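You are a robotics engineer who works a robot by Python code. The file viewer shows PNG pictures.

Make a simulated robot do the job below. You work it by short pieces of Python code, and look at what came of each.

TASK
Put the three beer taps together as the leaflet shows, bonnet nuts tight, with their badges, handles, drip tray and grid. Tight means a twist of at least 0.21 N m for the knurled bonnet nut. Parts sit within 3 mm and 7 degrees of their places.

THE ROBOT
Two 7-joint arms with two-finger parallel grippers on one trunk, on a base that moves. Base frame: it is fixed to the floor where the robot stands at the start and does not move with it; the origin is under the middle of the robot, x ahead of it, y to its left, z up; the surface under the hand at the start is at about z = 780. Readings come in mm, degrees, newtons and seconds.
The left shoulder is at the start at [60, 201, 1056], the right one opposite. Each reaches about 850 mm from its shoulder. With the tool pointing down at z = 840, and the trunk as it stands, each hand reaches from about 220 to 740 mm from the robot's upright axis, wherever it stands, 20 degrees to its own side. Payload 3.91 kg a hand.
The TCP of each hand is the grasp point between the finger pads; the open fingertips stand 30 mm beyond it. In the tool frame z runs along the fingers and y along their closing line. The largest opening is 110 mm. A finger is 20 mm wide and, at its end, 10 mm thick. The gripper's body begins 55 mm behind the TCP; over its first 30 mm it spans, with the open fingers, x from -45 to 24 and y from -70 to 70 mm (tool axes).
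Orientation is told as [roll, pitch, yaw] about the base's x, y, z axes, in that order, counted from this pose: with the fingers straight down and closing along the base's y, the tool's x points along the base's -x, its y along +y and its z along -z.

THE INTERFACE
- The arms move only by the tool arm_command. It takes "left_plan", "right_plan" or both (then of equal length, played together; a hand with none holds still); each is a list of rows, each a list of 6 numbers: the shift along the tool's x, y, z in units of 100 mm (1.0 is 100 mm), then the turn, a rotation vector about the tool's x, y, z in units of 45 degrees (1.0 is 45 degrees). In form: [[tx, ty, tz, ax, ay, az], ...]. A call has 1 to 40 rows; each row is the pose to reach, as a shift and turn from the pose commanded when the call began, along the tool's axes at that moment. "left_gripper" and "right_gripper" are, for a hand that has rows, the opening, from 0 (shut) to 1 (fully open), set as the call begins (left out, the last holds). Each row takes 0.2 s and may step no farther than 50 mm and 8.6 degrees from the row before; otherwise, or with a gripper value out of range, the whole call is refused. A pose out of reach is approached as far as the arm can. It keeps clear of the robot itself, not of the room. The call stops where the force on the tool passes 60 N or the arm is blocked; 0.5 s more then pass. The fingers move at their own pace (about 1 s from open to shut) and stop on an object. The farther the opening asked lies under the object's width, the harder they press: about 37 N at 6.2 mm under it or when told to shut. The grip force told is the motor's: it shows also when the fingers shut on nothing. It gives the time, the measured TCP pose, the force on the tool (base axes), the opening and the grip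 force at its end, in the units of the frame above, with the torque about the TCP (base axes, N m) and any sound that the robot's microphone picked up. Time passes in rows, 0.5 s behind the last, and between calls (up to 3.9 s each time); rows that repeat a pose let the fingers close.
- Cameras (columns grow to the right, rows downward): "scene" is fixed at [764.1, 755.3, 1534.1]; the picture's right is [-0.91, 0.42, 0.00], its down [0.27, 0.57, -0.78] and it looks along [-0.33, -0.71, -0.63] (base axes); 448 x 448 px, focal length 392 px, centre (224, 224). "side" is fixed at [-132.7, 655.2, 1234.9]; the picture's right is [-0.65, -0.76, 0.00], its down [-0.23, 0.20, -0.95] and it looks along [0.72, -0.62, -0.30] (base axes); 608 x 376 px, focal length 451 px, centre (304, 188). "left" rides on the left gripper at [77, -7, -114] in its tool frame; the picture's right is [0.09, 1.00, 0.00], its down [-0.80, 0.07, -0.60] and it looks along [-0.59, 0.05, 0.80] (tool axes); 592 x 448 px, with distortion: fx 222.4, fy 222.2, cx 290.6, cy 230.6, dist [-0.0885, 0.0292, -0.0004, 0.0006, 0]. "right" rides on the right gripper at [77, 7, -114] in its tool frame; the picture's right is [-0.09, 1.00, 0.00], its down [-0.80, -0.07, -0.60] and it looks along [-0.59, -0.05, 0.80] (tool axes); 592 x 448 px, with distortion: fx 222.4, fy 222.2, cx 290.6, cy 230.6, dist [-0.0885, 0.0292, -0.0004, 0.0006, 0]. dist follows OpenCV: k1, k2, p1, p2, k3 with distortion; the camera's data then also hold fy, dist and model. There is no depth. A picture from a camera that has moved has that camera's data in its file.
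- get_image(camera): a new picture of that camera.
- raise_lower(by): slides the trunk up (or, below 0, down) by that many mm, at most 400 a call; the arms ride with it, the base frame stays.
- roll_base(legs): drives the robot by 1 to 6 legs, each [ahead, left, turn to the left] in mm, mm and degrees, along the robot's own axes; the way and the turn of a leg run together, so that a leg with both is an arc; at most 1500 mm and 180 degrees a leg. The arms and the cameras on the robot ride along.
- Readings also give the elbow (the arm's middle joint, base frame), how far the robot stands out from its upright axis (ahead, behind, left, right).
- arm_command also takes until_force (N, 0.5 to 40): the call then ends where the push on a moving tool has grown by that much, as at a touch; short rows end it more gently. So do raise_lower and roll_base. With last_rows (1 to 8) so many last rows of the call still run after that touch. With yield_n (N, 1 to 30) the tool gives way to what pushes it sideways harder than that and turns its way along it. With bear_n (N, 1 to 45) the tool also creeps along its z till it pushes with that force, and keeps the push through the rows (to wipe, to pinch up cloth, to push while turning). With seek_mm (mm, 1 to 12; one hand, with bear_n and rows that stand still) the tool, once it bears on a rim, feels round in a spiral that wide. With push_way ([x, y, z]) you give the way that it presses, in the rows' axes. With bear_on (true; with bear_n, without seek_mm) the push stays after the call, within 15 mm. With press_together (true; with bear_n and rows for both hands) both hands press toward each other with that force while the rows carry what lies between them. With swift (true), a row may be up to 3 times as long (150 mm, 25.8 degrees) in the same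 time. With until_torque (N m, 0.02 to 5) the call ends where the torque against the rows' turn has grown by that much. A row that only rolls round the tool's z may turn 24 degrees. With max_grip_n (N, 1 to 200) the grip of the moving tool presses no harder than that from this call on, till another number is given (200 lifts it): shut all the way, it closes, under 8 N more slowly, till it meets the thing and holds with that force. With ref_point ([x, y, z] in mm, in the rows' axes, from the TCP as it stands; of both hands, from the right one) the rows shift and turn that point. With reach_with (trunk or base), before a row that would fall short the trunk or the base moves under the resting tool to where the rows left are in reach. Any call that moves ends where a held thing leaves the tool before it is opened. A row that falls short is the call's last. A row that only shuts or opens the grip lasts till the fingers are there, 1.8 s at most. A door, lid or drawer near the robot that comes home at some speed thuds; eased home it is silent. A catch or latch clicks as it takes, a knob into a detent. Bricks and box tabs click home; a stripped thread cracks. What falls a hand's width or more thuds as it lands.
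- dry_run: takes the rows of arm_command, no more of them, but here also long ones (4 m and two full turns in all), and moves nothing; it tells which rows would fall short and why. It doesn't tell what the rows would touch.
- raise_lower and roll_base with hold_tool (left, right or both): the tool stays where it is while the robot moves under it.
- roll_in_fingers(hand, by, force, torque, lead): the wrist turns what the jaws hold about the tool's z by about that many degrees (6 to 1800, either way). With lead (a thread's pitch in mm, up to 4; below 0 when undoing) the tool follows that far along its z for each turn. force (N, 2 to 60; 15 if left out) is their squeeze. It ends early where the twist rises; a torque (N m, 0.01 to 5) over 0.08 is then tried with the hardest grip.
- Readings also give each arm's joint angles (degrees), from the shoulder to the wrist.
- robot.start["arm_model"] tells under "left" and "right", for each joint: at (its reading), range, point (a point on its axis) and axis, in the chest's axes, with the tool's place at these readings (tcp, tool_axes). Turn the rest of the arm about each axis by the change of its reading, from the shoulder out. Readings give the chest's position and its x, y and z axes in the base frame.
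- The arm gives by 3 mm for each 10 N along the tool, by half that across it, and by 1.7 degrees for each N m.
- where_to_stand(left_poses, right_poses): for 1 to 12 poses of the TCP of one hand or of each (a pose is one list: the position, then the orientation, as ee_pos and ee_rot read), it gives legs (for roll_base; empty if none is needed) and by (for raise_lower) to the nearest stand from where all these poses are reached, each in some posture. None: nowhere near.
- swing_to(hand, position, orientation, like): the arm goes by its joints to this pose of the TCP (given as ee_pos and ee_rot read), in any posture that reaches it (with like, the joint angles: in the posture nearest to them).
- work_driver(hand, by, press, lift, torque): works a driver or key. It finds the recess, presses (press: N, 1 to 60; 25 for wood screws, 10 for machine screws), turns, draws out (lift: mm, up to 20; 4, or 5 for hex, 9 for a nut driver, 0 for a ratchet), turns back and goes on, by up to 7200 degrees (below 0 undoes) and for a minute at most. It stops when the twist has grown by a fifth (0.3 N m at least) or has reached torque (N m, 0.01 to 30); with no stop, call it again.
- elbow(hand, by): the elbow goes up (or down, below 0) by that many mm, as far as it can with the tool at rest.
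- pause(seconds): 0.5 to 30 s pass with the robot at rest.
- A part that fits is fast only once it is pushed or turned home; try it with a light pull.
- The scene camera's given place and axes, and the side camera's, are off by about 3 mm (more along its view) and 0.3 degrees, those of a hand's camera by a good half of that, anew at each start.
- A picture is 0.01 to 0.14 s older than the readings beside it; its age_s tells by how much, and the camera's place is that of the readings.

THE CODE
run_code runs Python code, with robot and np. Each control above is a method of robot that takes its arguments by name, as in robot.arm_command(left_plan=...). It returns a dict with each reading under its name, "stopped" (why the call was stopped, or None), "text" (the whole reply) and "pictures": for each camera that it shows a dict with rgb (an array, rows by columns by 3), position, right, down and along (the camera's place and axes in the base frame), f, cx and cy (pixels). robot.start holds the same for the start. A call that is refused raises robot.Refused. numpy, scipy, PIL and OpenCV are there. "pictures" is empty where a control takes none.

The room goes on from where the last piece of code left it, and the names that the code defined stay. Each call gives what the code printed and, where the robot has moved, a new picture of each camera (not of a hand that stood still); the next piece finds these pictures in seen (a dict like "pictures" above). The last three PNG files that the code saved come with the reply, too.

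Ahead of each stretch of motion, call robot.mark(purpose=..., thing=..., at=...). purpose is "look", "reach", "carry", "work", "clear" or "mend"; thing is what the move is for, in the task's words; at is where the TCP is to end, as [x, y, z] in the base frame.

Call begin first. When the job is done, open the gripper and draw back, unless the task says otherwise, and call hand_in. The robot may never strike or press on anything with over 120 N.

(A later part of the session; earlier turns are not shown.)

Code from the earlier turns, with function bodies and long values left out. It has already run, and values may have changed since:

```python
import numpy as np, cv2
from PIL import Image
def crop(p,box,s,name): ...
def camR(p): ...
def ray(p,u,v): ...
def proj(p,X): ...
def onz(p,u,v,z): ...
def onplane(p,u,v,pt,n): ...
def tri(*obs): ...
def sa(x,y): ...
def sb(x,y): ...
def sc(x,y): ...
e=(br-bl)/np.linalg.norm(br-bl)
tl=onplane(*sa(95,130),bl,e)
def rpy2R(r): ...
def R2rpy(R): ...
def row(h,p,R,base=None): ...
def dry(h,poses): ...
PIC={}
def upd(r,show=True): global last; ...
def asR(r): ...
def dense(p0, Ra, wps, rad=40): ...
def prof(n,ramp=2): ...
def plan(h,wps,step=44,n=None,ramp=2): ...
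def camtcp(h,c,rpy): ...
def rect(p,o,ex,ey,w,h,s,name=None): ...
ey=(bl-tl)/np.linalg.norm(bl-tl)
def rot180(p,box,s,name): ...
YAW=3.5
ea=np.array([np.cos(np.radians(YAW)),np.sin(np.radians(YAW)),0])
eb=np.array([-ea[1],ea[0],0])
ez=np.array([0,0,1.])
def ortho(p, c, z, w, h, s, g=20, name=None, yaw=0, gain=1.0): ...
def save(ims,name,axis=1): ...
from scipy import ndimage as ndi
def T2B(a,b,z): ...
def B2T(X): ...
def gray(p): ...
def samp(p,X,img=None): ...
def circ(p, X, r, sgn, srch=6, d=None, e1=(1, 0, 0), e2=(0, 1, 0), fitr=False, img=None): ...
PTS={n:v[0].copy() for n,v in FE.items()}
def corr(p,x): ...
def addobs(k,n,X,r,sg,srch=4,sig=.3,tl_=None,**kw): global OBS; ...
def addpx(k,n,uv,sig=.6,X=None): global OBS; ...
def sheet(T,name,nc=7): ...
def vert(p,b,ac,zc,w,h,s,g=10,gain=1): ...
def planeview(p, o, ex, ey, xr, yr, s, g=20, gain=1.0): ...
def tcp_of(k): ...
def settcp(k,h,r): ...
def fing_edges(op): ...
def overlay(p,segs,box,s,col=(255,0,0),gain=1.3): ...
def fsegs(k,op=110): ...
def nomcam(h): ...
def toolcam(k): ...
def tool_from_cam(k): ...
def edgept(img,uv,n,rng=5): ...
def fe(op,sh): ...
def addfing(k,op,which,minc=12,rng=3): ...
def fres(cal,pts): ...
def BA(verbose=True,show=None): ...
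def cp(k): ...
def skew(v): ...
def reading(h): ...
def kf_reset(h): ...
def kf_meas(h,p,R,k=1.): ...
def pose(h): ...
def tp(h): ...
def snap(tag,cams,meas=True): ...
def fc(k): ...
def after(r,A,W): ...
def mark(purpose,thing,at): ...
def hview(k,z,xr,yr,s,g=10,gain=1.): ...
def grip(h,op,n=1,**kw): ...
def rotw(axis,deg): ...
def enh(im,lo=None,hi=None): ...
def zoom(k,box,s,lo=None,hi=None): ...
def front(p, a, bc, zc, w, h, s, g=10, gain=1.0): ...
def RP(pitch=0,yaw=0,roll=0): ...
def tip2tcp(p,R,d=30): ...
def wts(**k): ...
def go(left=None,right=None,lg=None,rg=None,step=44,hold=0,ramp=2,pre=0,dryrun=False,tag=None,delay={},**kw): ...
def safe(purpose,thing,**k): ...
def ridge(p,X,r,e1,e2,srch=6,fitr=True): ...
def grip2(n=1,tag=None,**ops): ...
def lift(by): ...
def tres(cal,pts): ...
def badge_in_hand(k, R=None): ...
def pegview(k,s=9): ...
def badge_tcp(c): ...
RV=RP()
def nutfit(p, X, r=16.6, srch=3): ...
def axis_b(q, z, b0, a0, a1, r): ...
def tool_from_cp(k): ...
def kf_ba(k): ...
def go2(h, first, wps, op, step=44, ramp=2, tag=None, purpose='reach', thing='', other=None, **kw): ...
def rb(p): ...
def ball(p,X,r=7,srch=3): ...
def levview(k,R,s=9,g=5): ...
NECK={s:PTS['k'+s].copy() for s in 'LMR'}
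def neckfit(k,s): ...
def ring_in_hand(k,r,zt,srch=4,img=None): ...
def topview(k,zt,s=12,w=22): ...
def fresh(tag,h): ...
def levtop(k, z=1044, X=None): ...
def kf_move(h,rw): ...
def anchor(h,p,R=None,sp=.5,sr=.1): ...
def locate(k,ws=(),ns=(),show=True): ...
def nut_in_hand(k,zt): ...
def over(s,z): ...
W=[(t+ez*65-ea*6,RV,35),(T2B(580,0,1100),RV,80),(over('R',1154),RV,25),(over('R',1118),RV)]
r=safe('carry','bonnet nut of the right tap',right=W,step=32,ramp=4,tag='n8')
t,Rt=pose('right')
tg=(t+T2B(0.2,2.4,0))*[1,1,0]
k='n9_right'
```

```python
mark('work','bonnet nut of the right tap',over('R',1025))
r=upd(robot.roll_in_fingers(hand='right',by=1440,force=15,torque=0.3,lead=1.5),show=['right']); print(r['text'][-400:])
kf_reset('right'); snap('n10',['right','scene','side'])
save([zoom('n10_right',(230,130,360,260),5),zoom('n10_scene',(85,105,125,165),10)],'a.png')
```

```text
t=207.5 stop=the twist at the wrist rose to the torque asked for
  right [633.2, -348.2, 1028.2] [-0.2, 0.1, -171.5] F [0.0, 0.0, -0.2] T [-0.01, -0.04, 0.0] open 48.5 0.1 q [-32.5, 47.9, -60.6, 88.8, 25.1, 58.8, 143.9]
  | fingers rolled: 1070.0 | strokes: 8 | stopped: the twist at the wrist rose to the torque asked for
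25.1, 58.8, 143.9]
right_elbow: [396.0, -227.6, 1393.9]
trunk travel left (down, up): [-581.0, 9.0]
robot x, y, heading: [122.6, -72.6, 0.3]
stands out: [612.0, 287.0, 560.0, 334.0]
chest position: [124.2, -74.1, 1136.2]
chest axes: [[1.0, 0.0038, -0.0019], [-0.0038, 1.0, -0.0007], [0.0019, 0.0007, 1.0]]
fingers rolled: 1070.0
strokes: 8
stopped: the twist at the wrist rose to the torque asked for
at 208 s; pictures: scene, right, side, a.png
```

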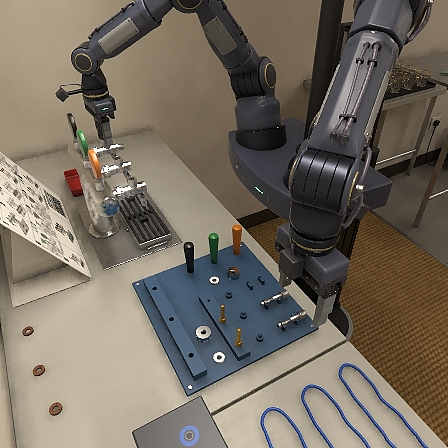

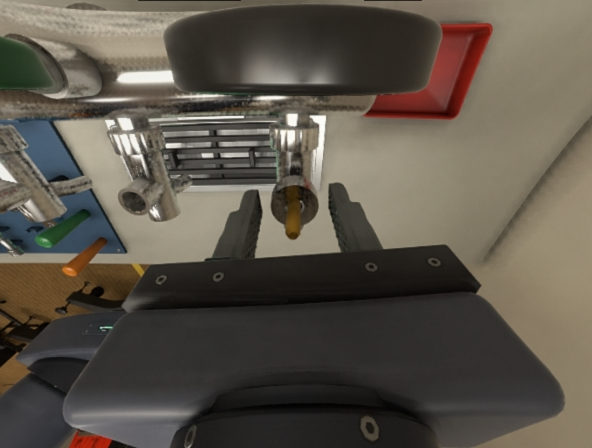

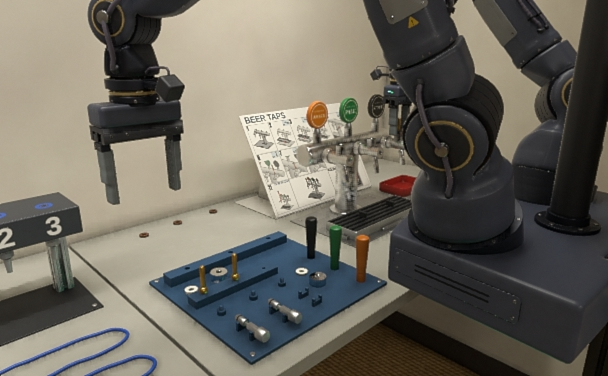

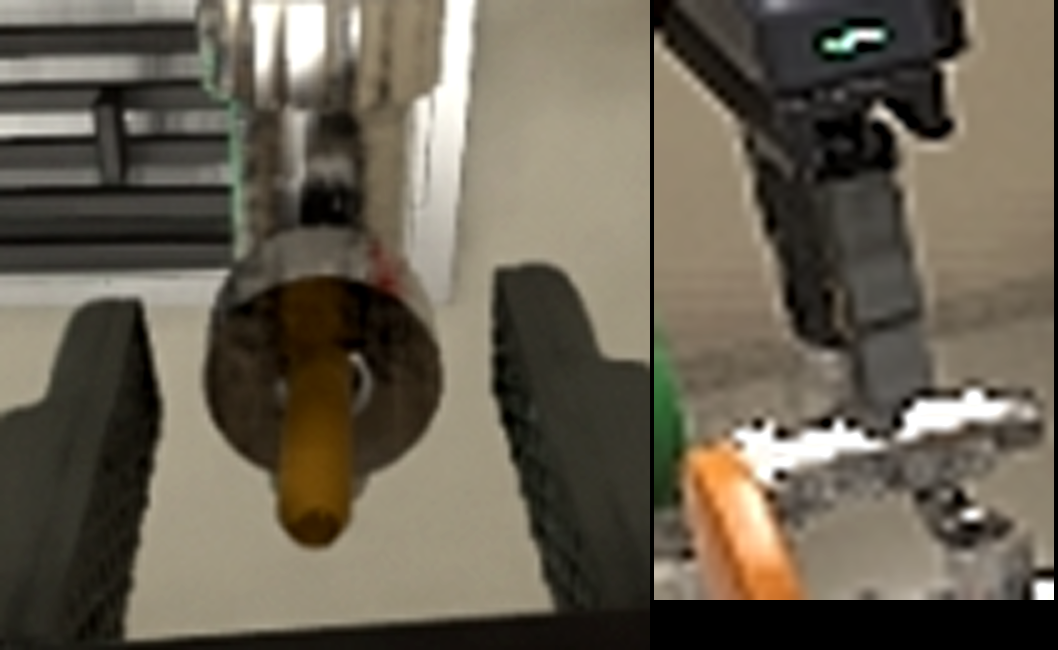

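```python
k='n10_right'; t,Rt=pose('right')
q=fc(k); print([B2T(circ(q,NECK[s],8.2,-1,srch=3)[0]-NECK[s]) for s in 'M'],tp('right'))
# heights along the neck's axis
def axisview(k,s,zc,q=None,s_=9,h=80):
    q=fc(k) if q is None else q; d=(NECK[s]-q['position'])*[1,1,0]; d/=np.linalg.norm(d); e1=np.cross(d,ez)
    return planeview(q,NECK[s]*[1,1,0],e1,-ez,(-25,25),(-zc-h/2,-zc+h/2),s_,5,1.5)
save([axisview('n9_right','R',1020),axisview('n10_right','R',1020)]+[ortho(q,B2T(NECK['R'])[:2],z,50,50,7,g=5,yaw=YAW,gain=1.6) for z in(1010,)],'a.png')
save([front(cp(k),a,23,838,50,120,5.5,gain=1.5) for k,a in(('n10_side',540),('n10_side',470),('n10_side',400),('v1_right',540),('v2_right',540))],'b.png')
```

```text
[array([-0.31,  0.5 ,  0.  ])] (array([ 610.62, -385.93, 1029.16]), array([  -0.17,    0.05, -171.5 ]))
at 208 s; pictures: a.png, b.png
```

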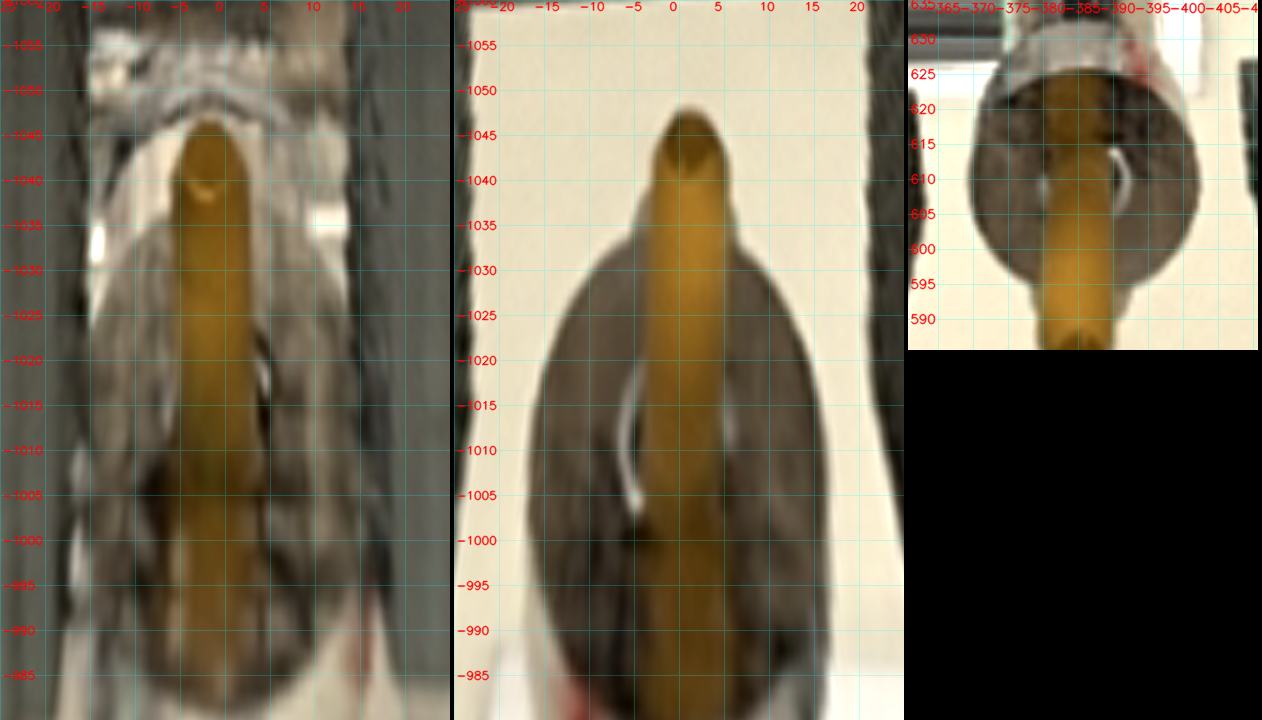

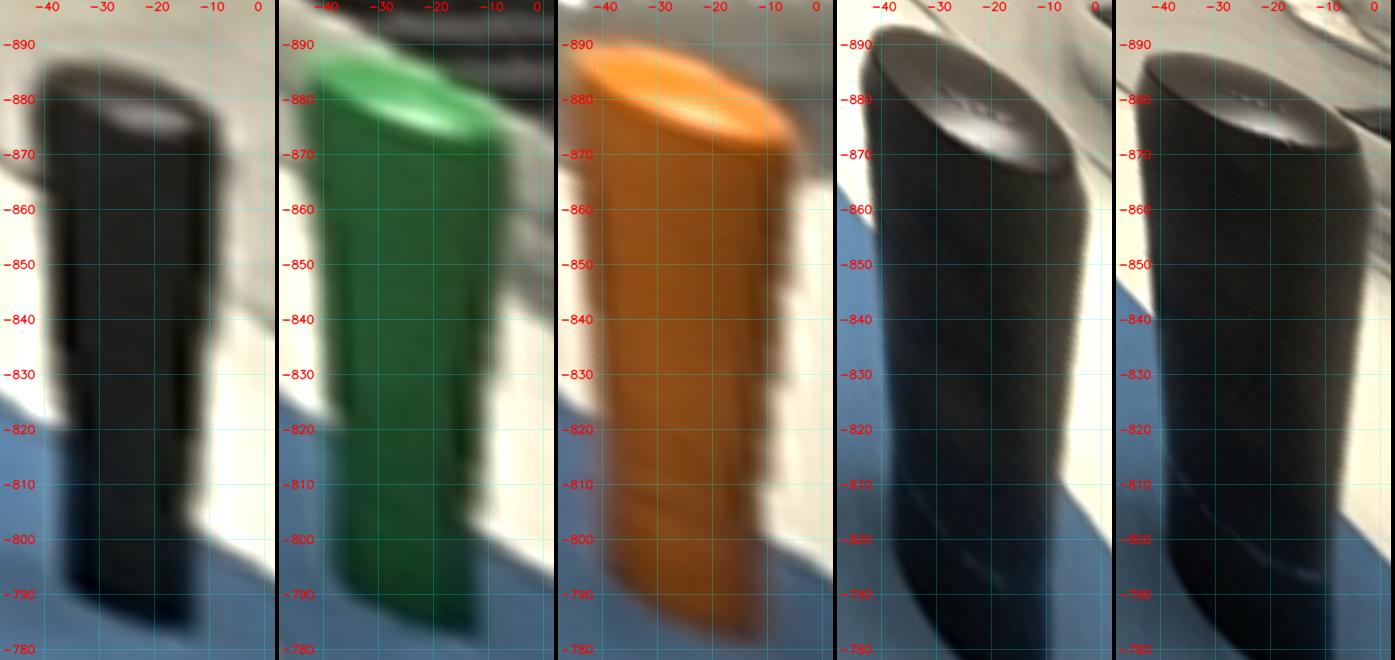

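```python
def bearing(q,X,z0,z1,r,show=None):
    X=np.array(X,float); d=(X-q['position'])*[1,1,0]; D=np.linalg.norm(d); d/=D; e1=np.cross(d,ez)
    us=np.arange(-r-7,r+7,.1); zs=np.linspace(z0,z1,9); img=q['rgb'].astype(float); L=[];Rr=[]
    for z in zs:
        Pw=X*[1,1,0]+ez*z+us[:,None]*e1; g=np.sqrt(sum(ndi.gaussian_filter1d(samp(q,Pw,img[...,c]),4,order=1)**2 for c in range(3)))
        lo=(us<-r+4.5); hi=(us>r-4.5); L.append(us[lo][np.argmax(g[lo])]); Rr.append(us[hi][np.argmax(g[hi])])
    m=(np.array(L)+Rr)/2; return e1,np.median(m),np.median(np.array(Rr)-L),np.std(m)
HAN={}
for n,a,ks in(('K',540,('v1_right','v2_right','w1_right','w2_right','n4_right','n1_right','p1_left','n4_left','n10_side')),('G',470,('v1_right','p1_left','n4_left','n10_side','b1_left','s_left','n10_scene')),('O',400,('p1_right','p2_right','n10_side','b1_left','s_left','n10_scene'))):
    X=T2B(a,23,0); A=[];B=[]
    for k in ks:
        e1,m,w_,sd=bearing(cp(k),X,825,850,11); print(n,k,round(m,1),round(w_,1),round(sd,1))
        if sd<1 and 19<w_<25: wt=1 if 'dist' in PIC[k] else .4; A.append(e1[:2]*wt); B.append(m*wt)
    d=np.linalg.lstsq(np.array(A),np.array(B),rcond=None)[0]; HAN[n]=X+np.r_[d,0]; print('==',n,B2T(HAN[n]),np.array(A)@d-B)
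```

```text
K v1_right -1.1 22.3 0.0
K v2_right -1.2 22.5 0.1
K w1_right -0.6 25.3 0.0
K w2_right -1.5 25.4 0.8
K n4_right -1.1 25.2 0.3
K n1_right -0.5 23.2 0.1
K p1_left -0.5 22.3 0.1
K n4_left -0.5 22.1 0.1
K n10_side -1.5 21.5 0.4
== K [540.13  24.74   0.  ] [-0.05  0.1   0.17 -0.1  -0.14  0.1 ]
G v1_right -0.8 22.9 0.1
G p1_left -0.5 22.4 0.3
G n4_left -0.8 22.0 0.4
G n10_side -1.2 22.3 0.3
G b1_left -0.0 22.4 0.3
G s_left -1.0 22.5 1.3
G n10_scene 0.2 21.1 0.4
== G [470.32  24.59   0.  ] [ 0.11  0.02  0.28 -0.04 -0.43  0.09]
O p1_right -1.4 22.6 0.4
O p2_right -1.9 22.8 0.7
O n10_side -1.8 23.0 0.2
O b1_left 0.2 23.7 1.3
O s_left -1.1 22.5 0.2
O n10_scene 0.2 21.5 0.9
== O [400.84  24.79   0.  ] [-0.25  0.29  0.02 -0.05  0.02]
at 208 s; pictures: none, as the robot has not moved
```

```python
t,Rt=pose('right'); gH=HAN['K']+ez*867
W=[(t+ez*58,RP(0,-170),20),(T2B(580,-280,1105),RP(0,-115),60),(T2B(555,-110,1070),RP(0,-55),60),(gH+ez*110,RV,40),(gH+ez*60,RV)]
safe('reach','black handle',right=W,rg=44,step=46,ramp=3,tag='h1')
t,R=locate('h1_right',('w3',),('n3',))
q=fc('h1_right'); save([ortho(q,(540,25),876,60,60,8,g=5,yaw=YAW,gain=1.6),front(q,540.2,25,838,50,120,5.5,gain=1.6)],'a.png')
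```

```text
27 rows: every row is in reach
t=213.5 stop=None
  right [538.1, 58.1, 926.1] [0.1, 0.1, 3.1] F [0.1, -0.2, 0.7] T [0.03, -0.03, -0.03] open 44.6 0.1 q [-48.5, 64.9, -11.4, 83.4, -5.8, 45.9, 44.1]
  | right joints allow a turn about the tool's z of: [170.0, -250.0]
   innov [ 0.49  0.44 -0.9   0.09  0.11 -0.4 ]
   est right [540.84  24.97 926.71] [0.   0.03 3.37]
h1_right w3(-0.1,0.0) n3(-0.1,0.0) [-0.38  0.13  0.19  0.04  0.06  0.03]
true [540.39  26.24 927.43] [-0.02  0.15  3.14] cmd est [540.75  25.49 927.02] [0.03 0.08 3.33]
at 213 s; pictures: scene, right, side, a.png
```

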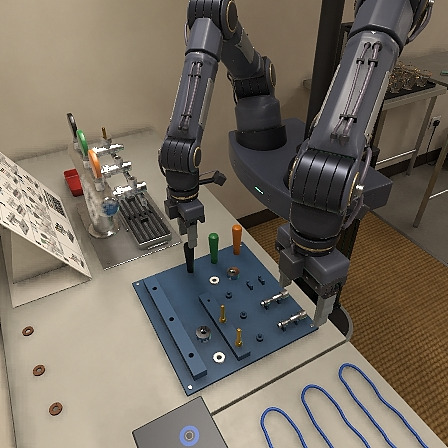

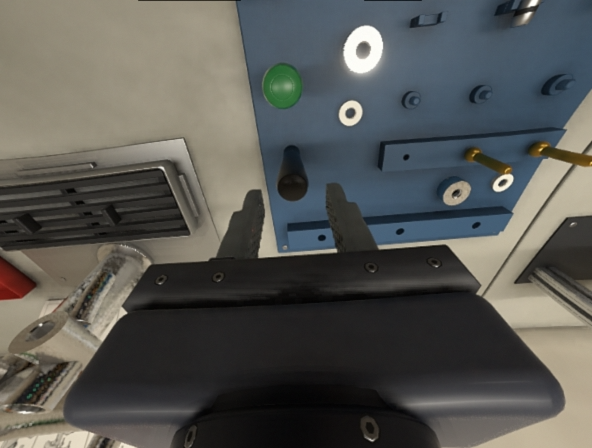

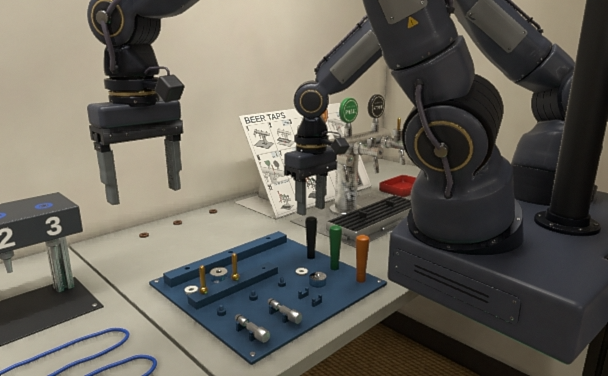

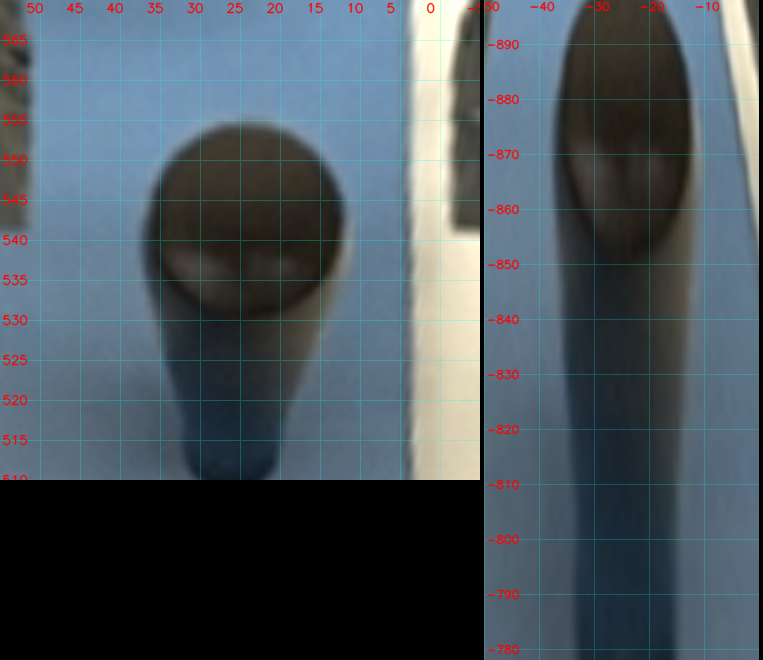

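```python
gH=HAN['K']+ez*867
safe('reach','black handle',right=[(gH,RV)],step=18,ramp=3)
grip2(right=0,tag='h2')
t,R=locate('h2_right',('w3',),('n3',)); print(R.T@(HAN['K']+ez*788.3-t))
def hanview(k,s=6): return planeview(toolcam(k),[0,0,0],[0,-1,0],[0,0,1],(-25,25),(-30,150),s,5,1.8)
save(hanview('h2_right'),'a.png')
```

```text
6 rows: every row is in reach
t=214.9 stop=None
  right [537.5, 58.1, 866.2] [0.0, 0.4, 3.5] F [-0.3, -0.2, -0.5] T [0.0, 0.0, 0.02] open 44.6 0.1 q [-46.8, 72.2, -11.3, 82.4, -6.0, 39.5, 43.8]
  | right joints allow a turn about the tool's z of: [170.0, -250.0]
   innov [-0.11  0.44 -0.8  -0.02  0.4  -0.  ]
   est right [540.01  24.82 866.85] [-0.01  0.08  3.5 ]
t=215.9 stop=None
  right [536.8, 58.2, 866.0] [0.3, -0.2, 3.6] F [0.7, 1.0, 2.1] T [0.08, -0.02, 0.0] open 25.1 36.8 q [-46.9, 72.0, -11.4, 82.9, -6.1, 38.8, 43.9]
  | right joints allow a turn about the tool's z of: [170.0, -250.0]
h2_right w3(0.0,0.0) n3(0.0,0.1) [ 0.16  0.14  0.06  0.02 -0.02 -0.02]
true [538.82  25.21 869.1 ] [ 0.26 -0.29  3.6 ] cmd est [539.77  24.9  867.31] [0.04 0.03 3.52]
[-0.91 -0.84 80.8 ]
at 216 s; pictures: scene, right, side, a.png
```

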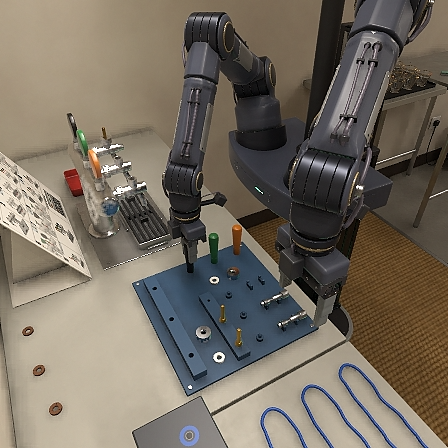

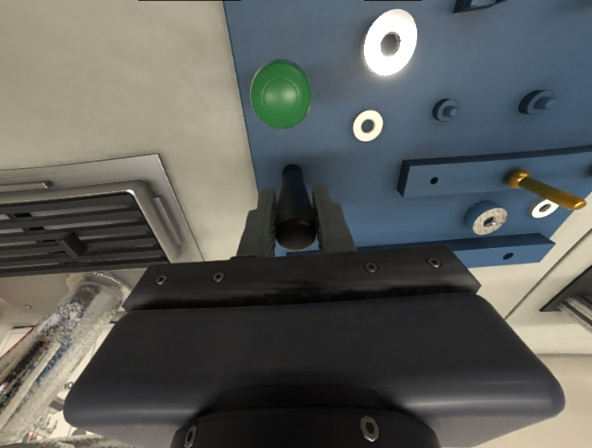

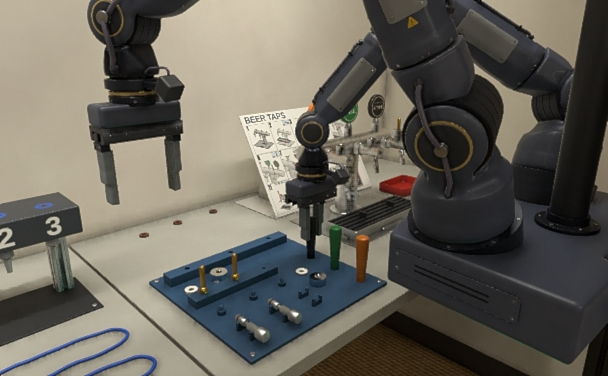

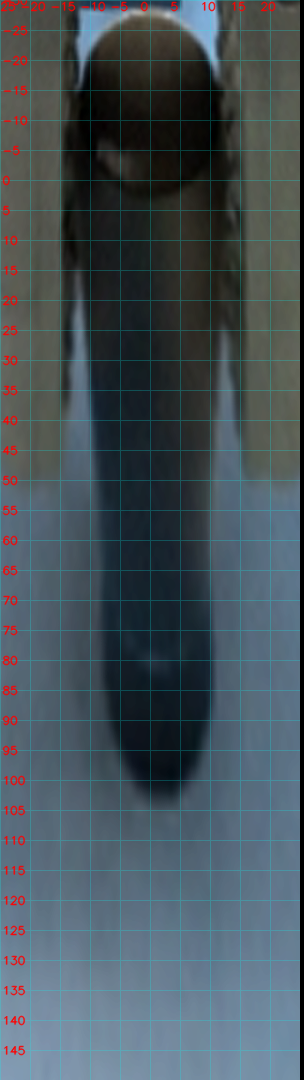

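```python
t,Rt=pose('right')
W=[(t+ez*85,RV,35),(T2B(565,-70,1130),RV,80),(over('R',1190)+eb*1.5,RV,25),(over('R',1160)+eb*1.5,RV)]
r=safe('carry','black handle',right=W,step=34,ramp=4,tag='h3')
k='h3_right'
if not r['stopped']:
    print([B2T(neckfit(k,s)-NECK[s]) for s in 'ML'],levtop(k,X=NECK['R']),tp('right'))
    snap('h3',['scene','side'])
    save([hanview(k),ortho(fc(k),(610,-385.8),1043.5,44,62,11,g=5,yaw=YAW,gain=1.3),ortho(fc(k),(610,-385.8),1011,44,62,11,g=5,yaw=YAW,gain=1.1)],'a.png')
```

```text
23 rows: every row is in reach
t=221.0 stop=None
  right [633.9, -347.6, 1157.7] [0.1, -0.2, 3.6] F [0.9, 0.1, -0.3] T [0.03, -0.02, -0.03] open 25.1 36.9 q [-16.2, 26.5, -22.5, 77.4, -10.3, 76.5, -5.2]
  | right joints allow a turn about the tool's z of: [220.0, -180.0]
   innov [ 1.01 -1.42 -2.3   0.11 -0.19  0.1 ]
   est right [ 610.77 -384.57 1159.41] [ 0.05 -0.02  3.52]
[array([-0.93,  0.95,  0.  ]), array([-1.  ,  1.06,  0.  ])] (np.float64(611.9777039508812), np.float64(-383.9708728426338), np.float64(7.200000000001637)) (array([ 610.89, -384.64, 1159.29]), array([ 0.07, -0.03,  3.54]))
at 221 s; pictures: scene, right, side, a.png
```

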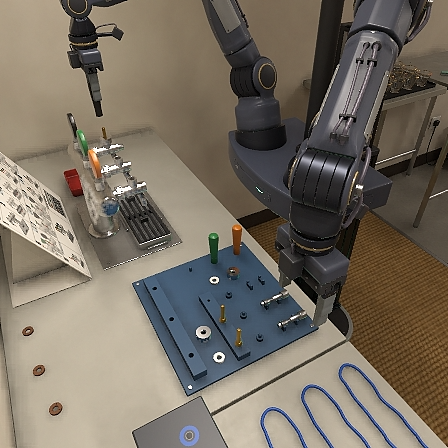

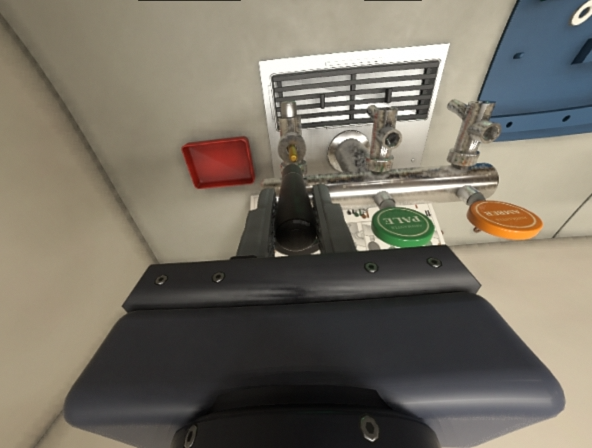

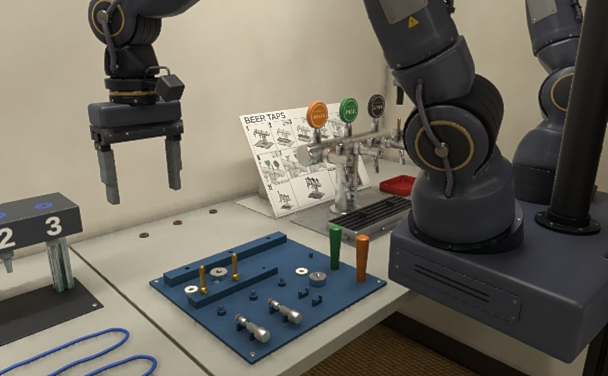

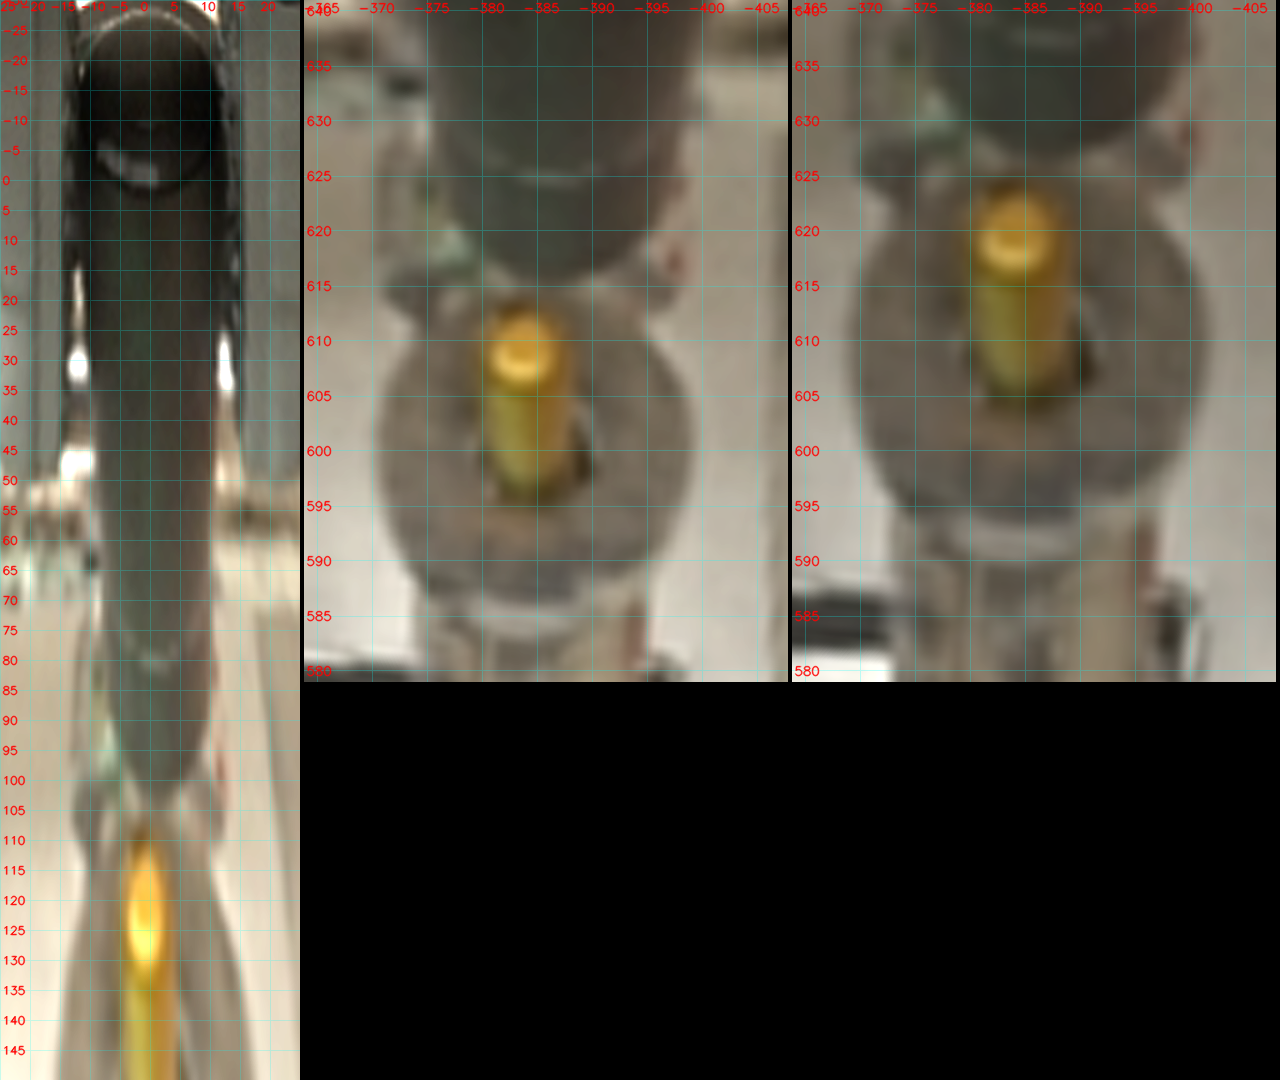

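```python
t,Rt=pose('right'); tg=(t+T2B(-1.8,1.8,0))*[1,1,0]
mark('carry','black handle',tg+ez*1100)
go(right=[(tg+ez*1131,RV)],step=12,ramp=2,tag='h4')
k='h4_right'; print([B2T(neckfit(k,s)-NECK[s]) for s in 'ML'],tp('right'))
save([hanview(k),ortho(fc(k),(610,-385.8),1043.5,44,62,11,g=5,yaw=YAW,gain=1.3),ortho(fc(k),(610,-385.8),1011,44,62,11,g=5,yaw=YAW,gain=1.1)],'a.png')
```

```text
t=222.1 stop=None
  right [630.9, -345.2, 1129.4] [0.1, -0.2, 3.6] F [0.7, -0.4, 0.5] T [0.0, 0.01, -0.01] open 25.1 37.0 q [-15.5, 27.2, -22.5, 81.4, -10.3, 71.6, -4.8]
  | right joints allow a turn about the tool's z of: [220.0, -180.0]
   innov [-0.43 -0.26 -1.6   0.11 -0.19  0.1 ]
   est right [ 609.02 -382.91 1130.74] [ 0.02 -0.03  3.51]
[array([0.01, 0.2 , 0.  ]), array([-0.14,  0.06,  0.  ])] (array([ 608.97, -382.7 , 1130.69]), array([ 0.03, -0.04,  3.52]))
at 222 s; pictures: scene, right, side, a.png
```

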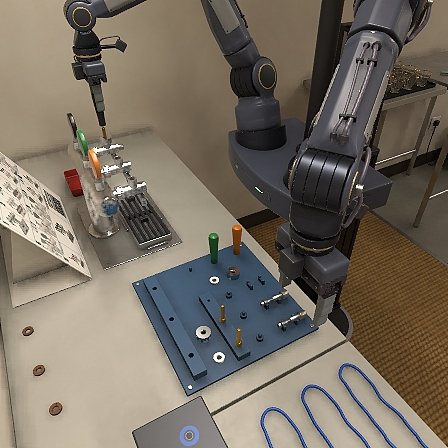

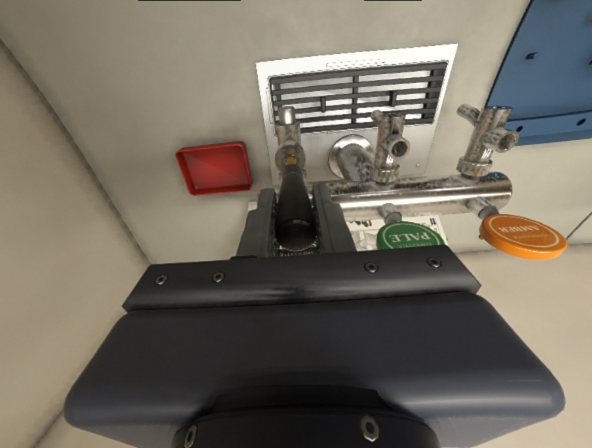

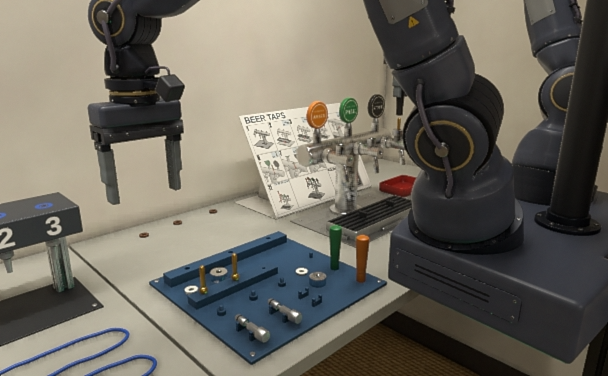

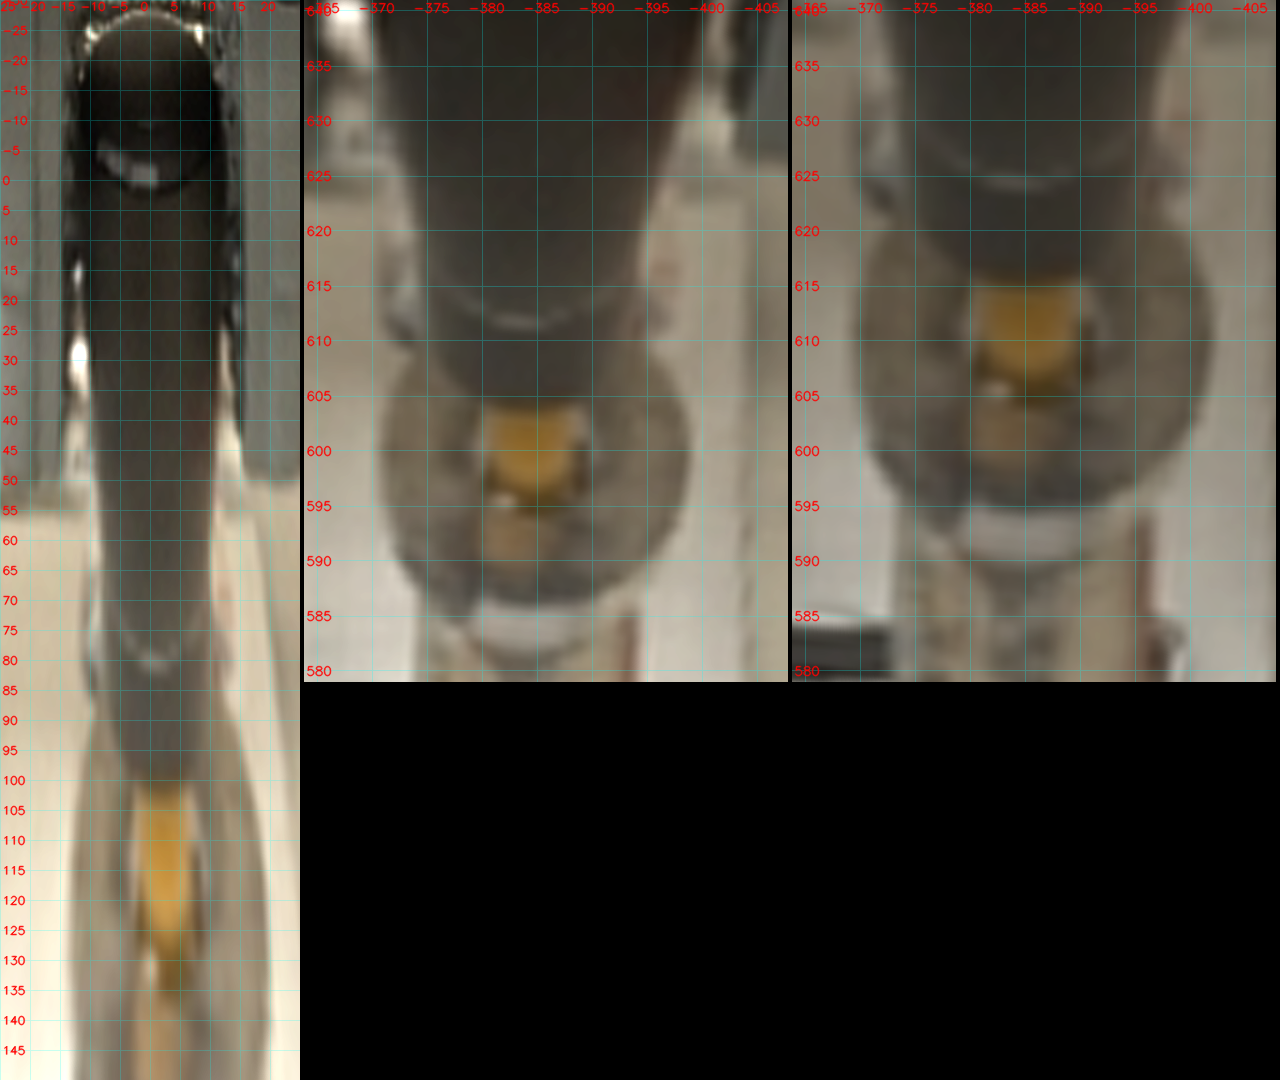

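```python
t,Rt=pose('right'); tg=(t+T2B(0.4,-0.9,0))*[1,1,0]
r=go(right=[(tg+ez*1128,RV,1),(tg+ez*1089,RV)],step=4,ramp=2,until_force=9,tag='h5')
k='h5_right'; print([B2T(neckfit(k,s)-NECK[s]) for s in 'ML'],tp('right'))
snap('h5',['scene','side'])
save([hanview(k),zoom('h5_side',(380,70,420,165),10),zoom('h5_scene',(80,80,125,165),10)],'a.png')
```

```text
t=224.8 stop=stopped in row 11 (right hand): the force on the tool changed by as much as was asked; the commanded pose now lies on the row's line, as far along as the tool got
  right [633.2, -345.9, 1103.0] [0.1, -0.3, 3.6] F [0.2, 0.4, 3.4] T [0.0, -0.01, 0.01] open 25.1 37.3 q [-14.0, 28.9, -22.3, 83.8, -10.0, 67.3, -5.2]
  | right joints allow a turn about the tool's z of: [230.0, -180.0] | heard: snap | stopped in row 11 (right hand): the force on the tool changed by as much as was asked; the commanded pose now lies on the row's line, as far along as the tool got
   est right [ 610.9  -383.91 1103.  ] [ 0.1 -0.3  3.6]
[array([0.52, 0.91, 0.  ]), array([0.18, 1.  , 0.  ])] (array([ 610.28, -383.58, 1103.69]), array([ 0.13, -0.26,  3.64]))
at 225 s; pictures: scene, right, side, a.png
```

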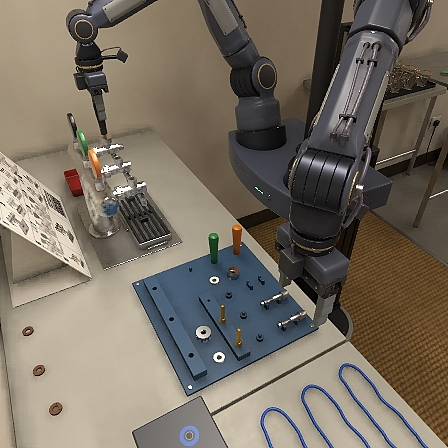

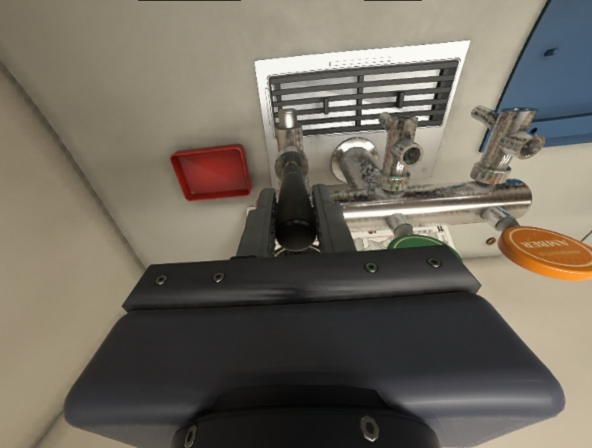

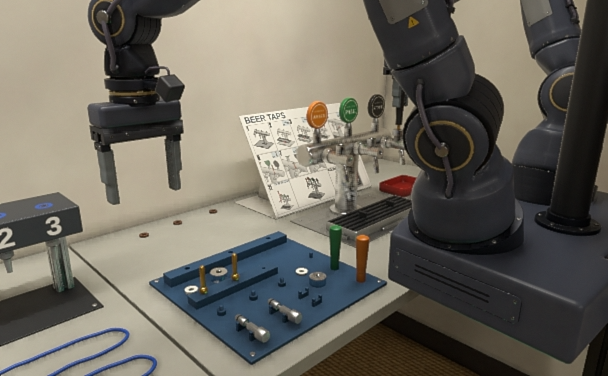

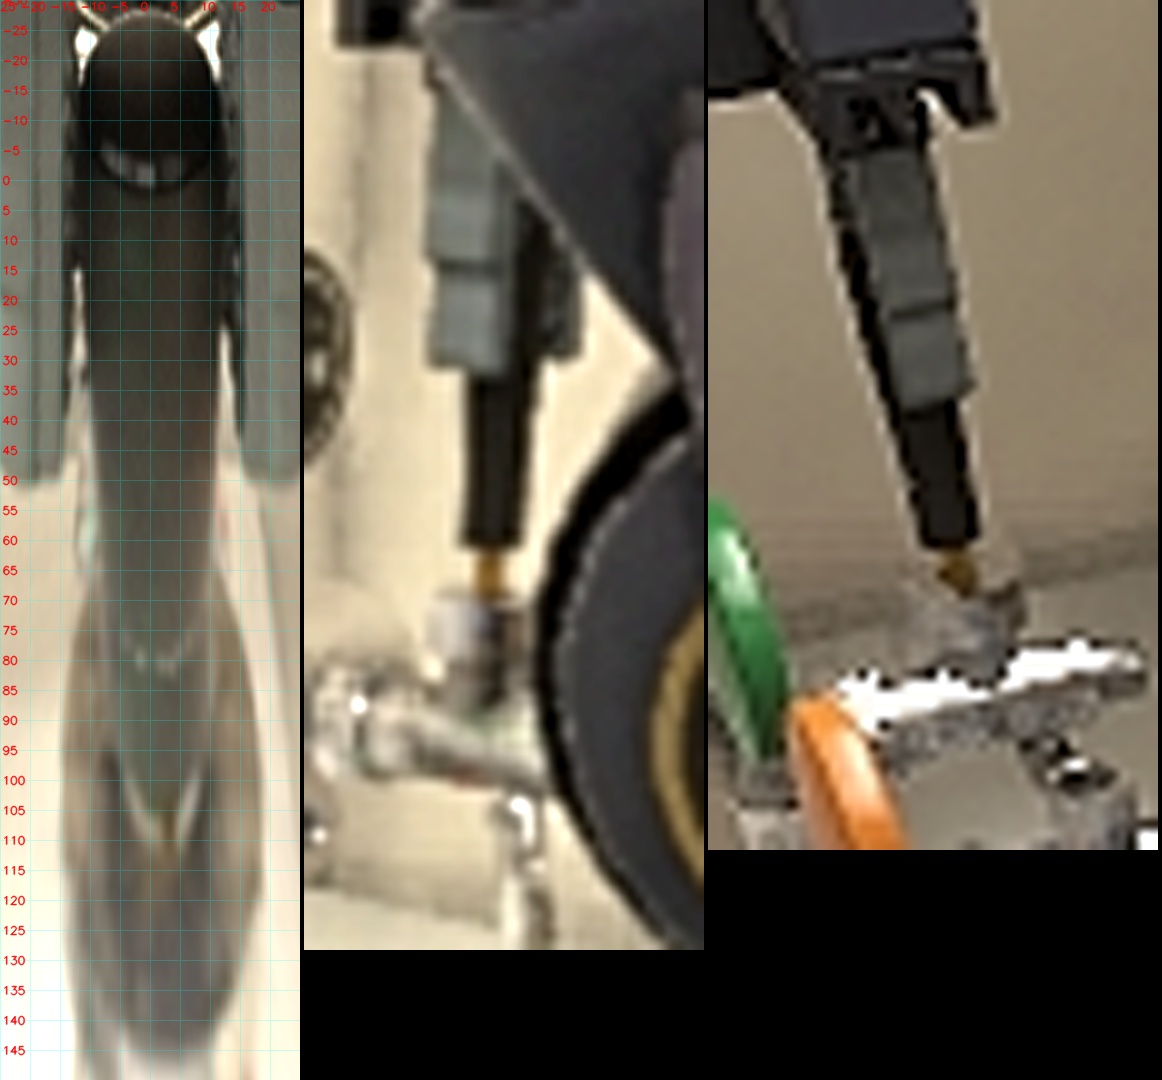

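```python
p=PIC['l2_right']
im=rect(p,tl+e*125+ey*200,e,ey,90,70,14); Image.fromarray(enh(im)).save('a.png')
im=rect(p,tl+e*315+ey*125,e,ey,100,90,12); Image.fromarray(enh(im)).save('b.png')
```

```text
at 225 s; pictures: a.png, b.png
```

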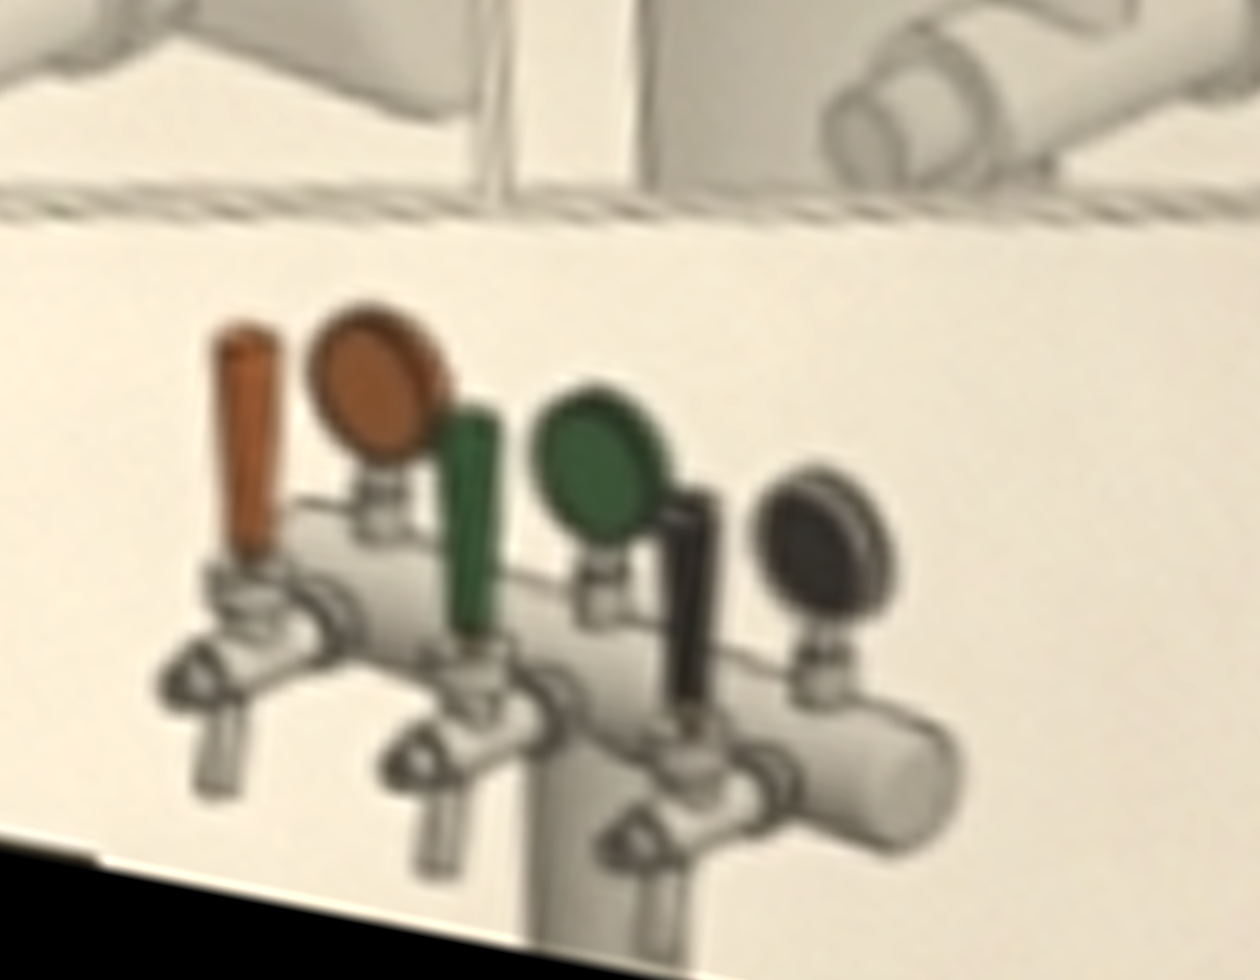

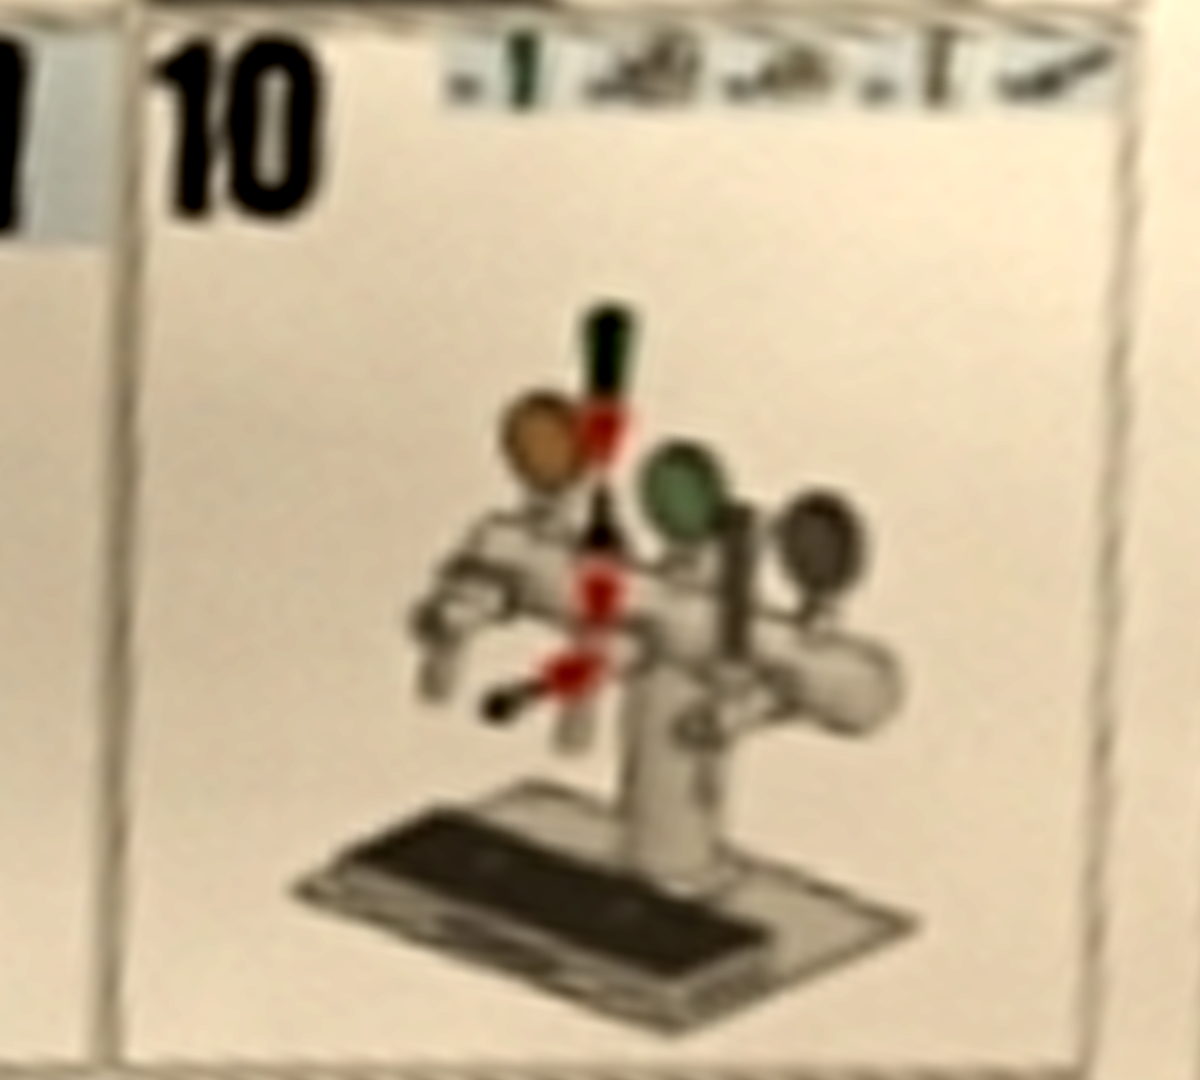

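```python
t,Rt=pose('right')
RPK=RP(-40,30)
Rw=[(t-ea*45+ez*8,RV,25),(T2B(480,-470,1050),RPK)]
gP=T2B(377.5,219.8,804.7+23)
Lw=[(T2B(400,260,960),RV,60),(gP+ez*85,RV,20),(gP+ez*55,RV)]
go(left=Lw+[(gP,RV)],dryrun=True,step=30)
go2('right',[(t+ez*.8,Rt)]*2,Rw,100,ramp=3,tag='p6',thing='plunger of the middle tap',other=('left',Lw,60,0))
T=[]
addobs('p6_left','s1',PTS['s1'],4,1,tl_=T); addobs('p6_left','s2',PTS['s2'],4,1,tl_=T)
locate('p6_left',(),('n3',))
save([ortho(cp('p6_left'),(410,220),804.7,50,100,7,g=5,yaw=YAW),np.concatenate(T,0)],'a.png')
```

```text
14 rows: every row is in reach
13 rows every row is in reach
t=228.5 stop=None
  right [506.6, -442.2, 1049.0] [-0.3, -39.8, 33.4] F [-1.1, 0.0, 1.6] T [-0.01, -0.03, 0.03] open 100.2 0.1 q [23.4, 7.3, -21.2, 120.0, 45.4, 40.0, -115.3]
  left [362.3, 241.7, 882.3] [-0.1, 0.1, 3.3] F [-0.3, 0.3, 0.4] T [0.0, 0.0, 0.0] open 60.3 0.1 q [6.1, 32.2, -32.3, 140.6, -32.4, 0.3, 2.9]
  | left joints allow a turn about the tool's z of: [300.0, -360.0] | right joints allow a turn about the tool's z of: [290.0, -60.0]
   innov [-1.2  -2.38 -1.   -0.3   0.04 -0.29]
   est right [ 479.45 -470.75 1049.77] [ -0.11 -39.94  33.49]
   innov [-1.08 -0.74 -0.4  -0.11  0.09 -0.2 ]
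   est left [377.26 219.7  882.73] [-0.02  0.03  3.48]
p6_left s1(-0.1,0.0) s2(0.1,0.2) n3(-0.0,-0.1) [-0.11  0.57  0.5   0.1  -0.03  0.08]
true [376.23 220.4  882.65] [-0.05 -0.02  3.34] cmd est [376.96 219.83 882.77] [-0.03  0.06  3.45]
at 229 s; pictures: scene, right, left, side, a.png
```

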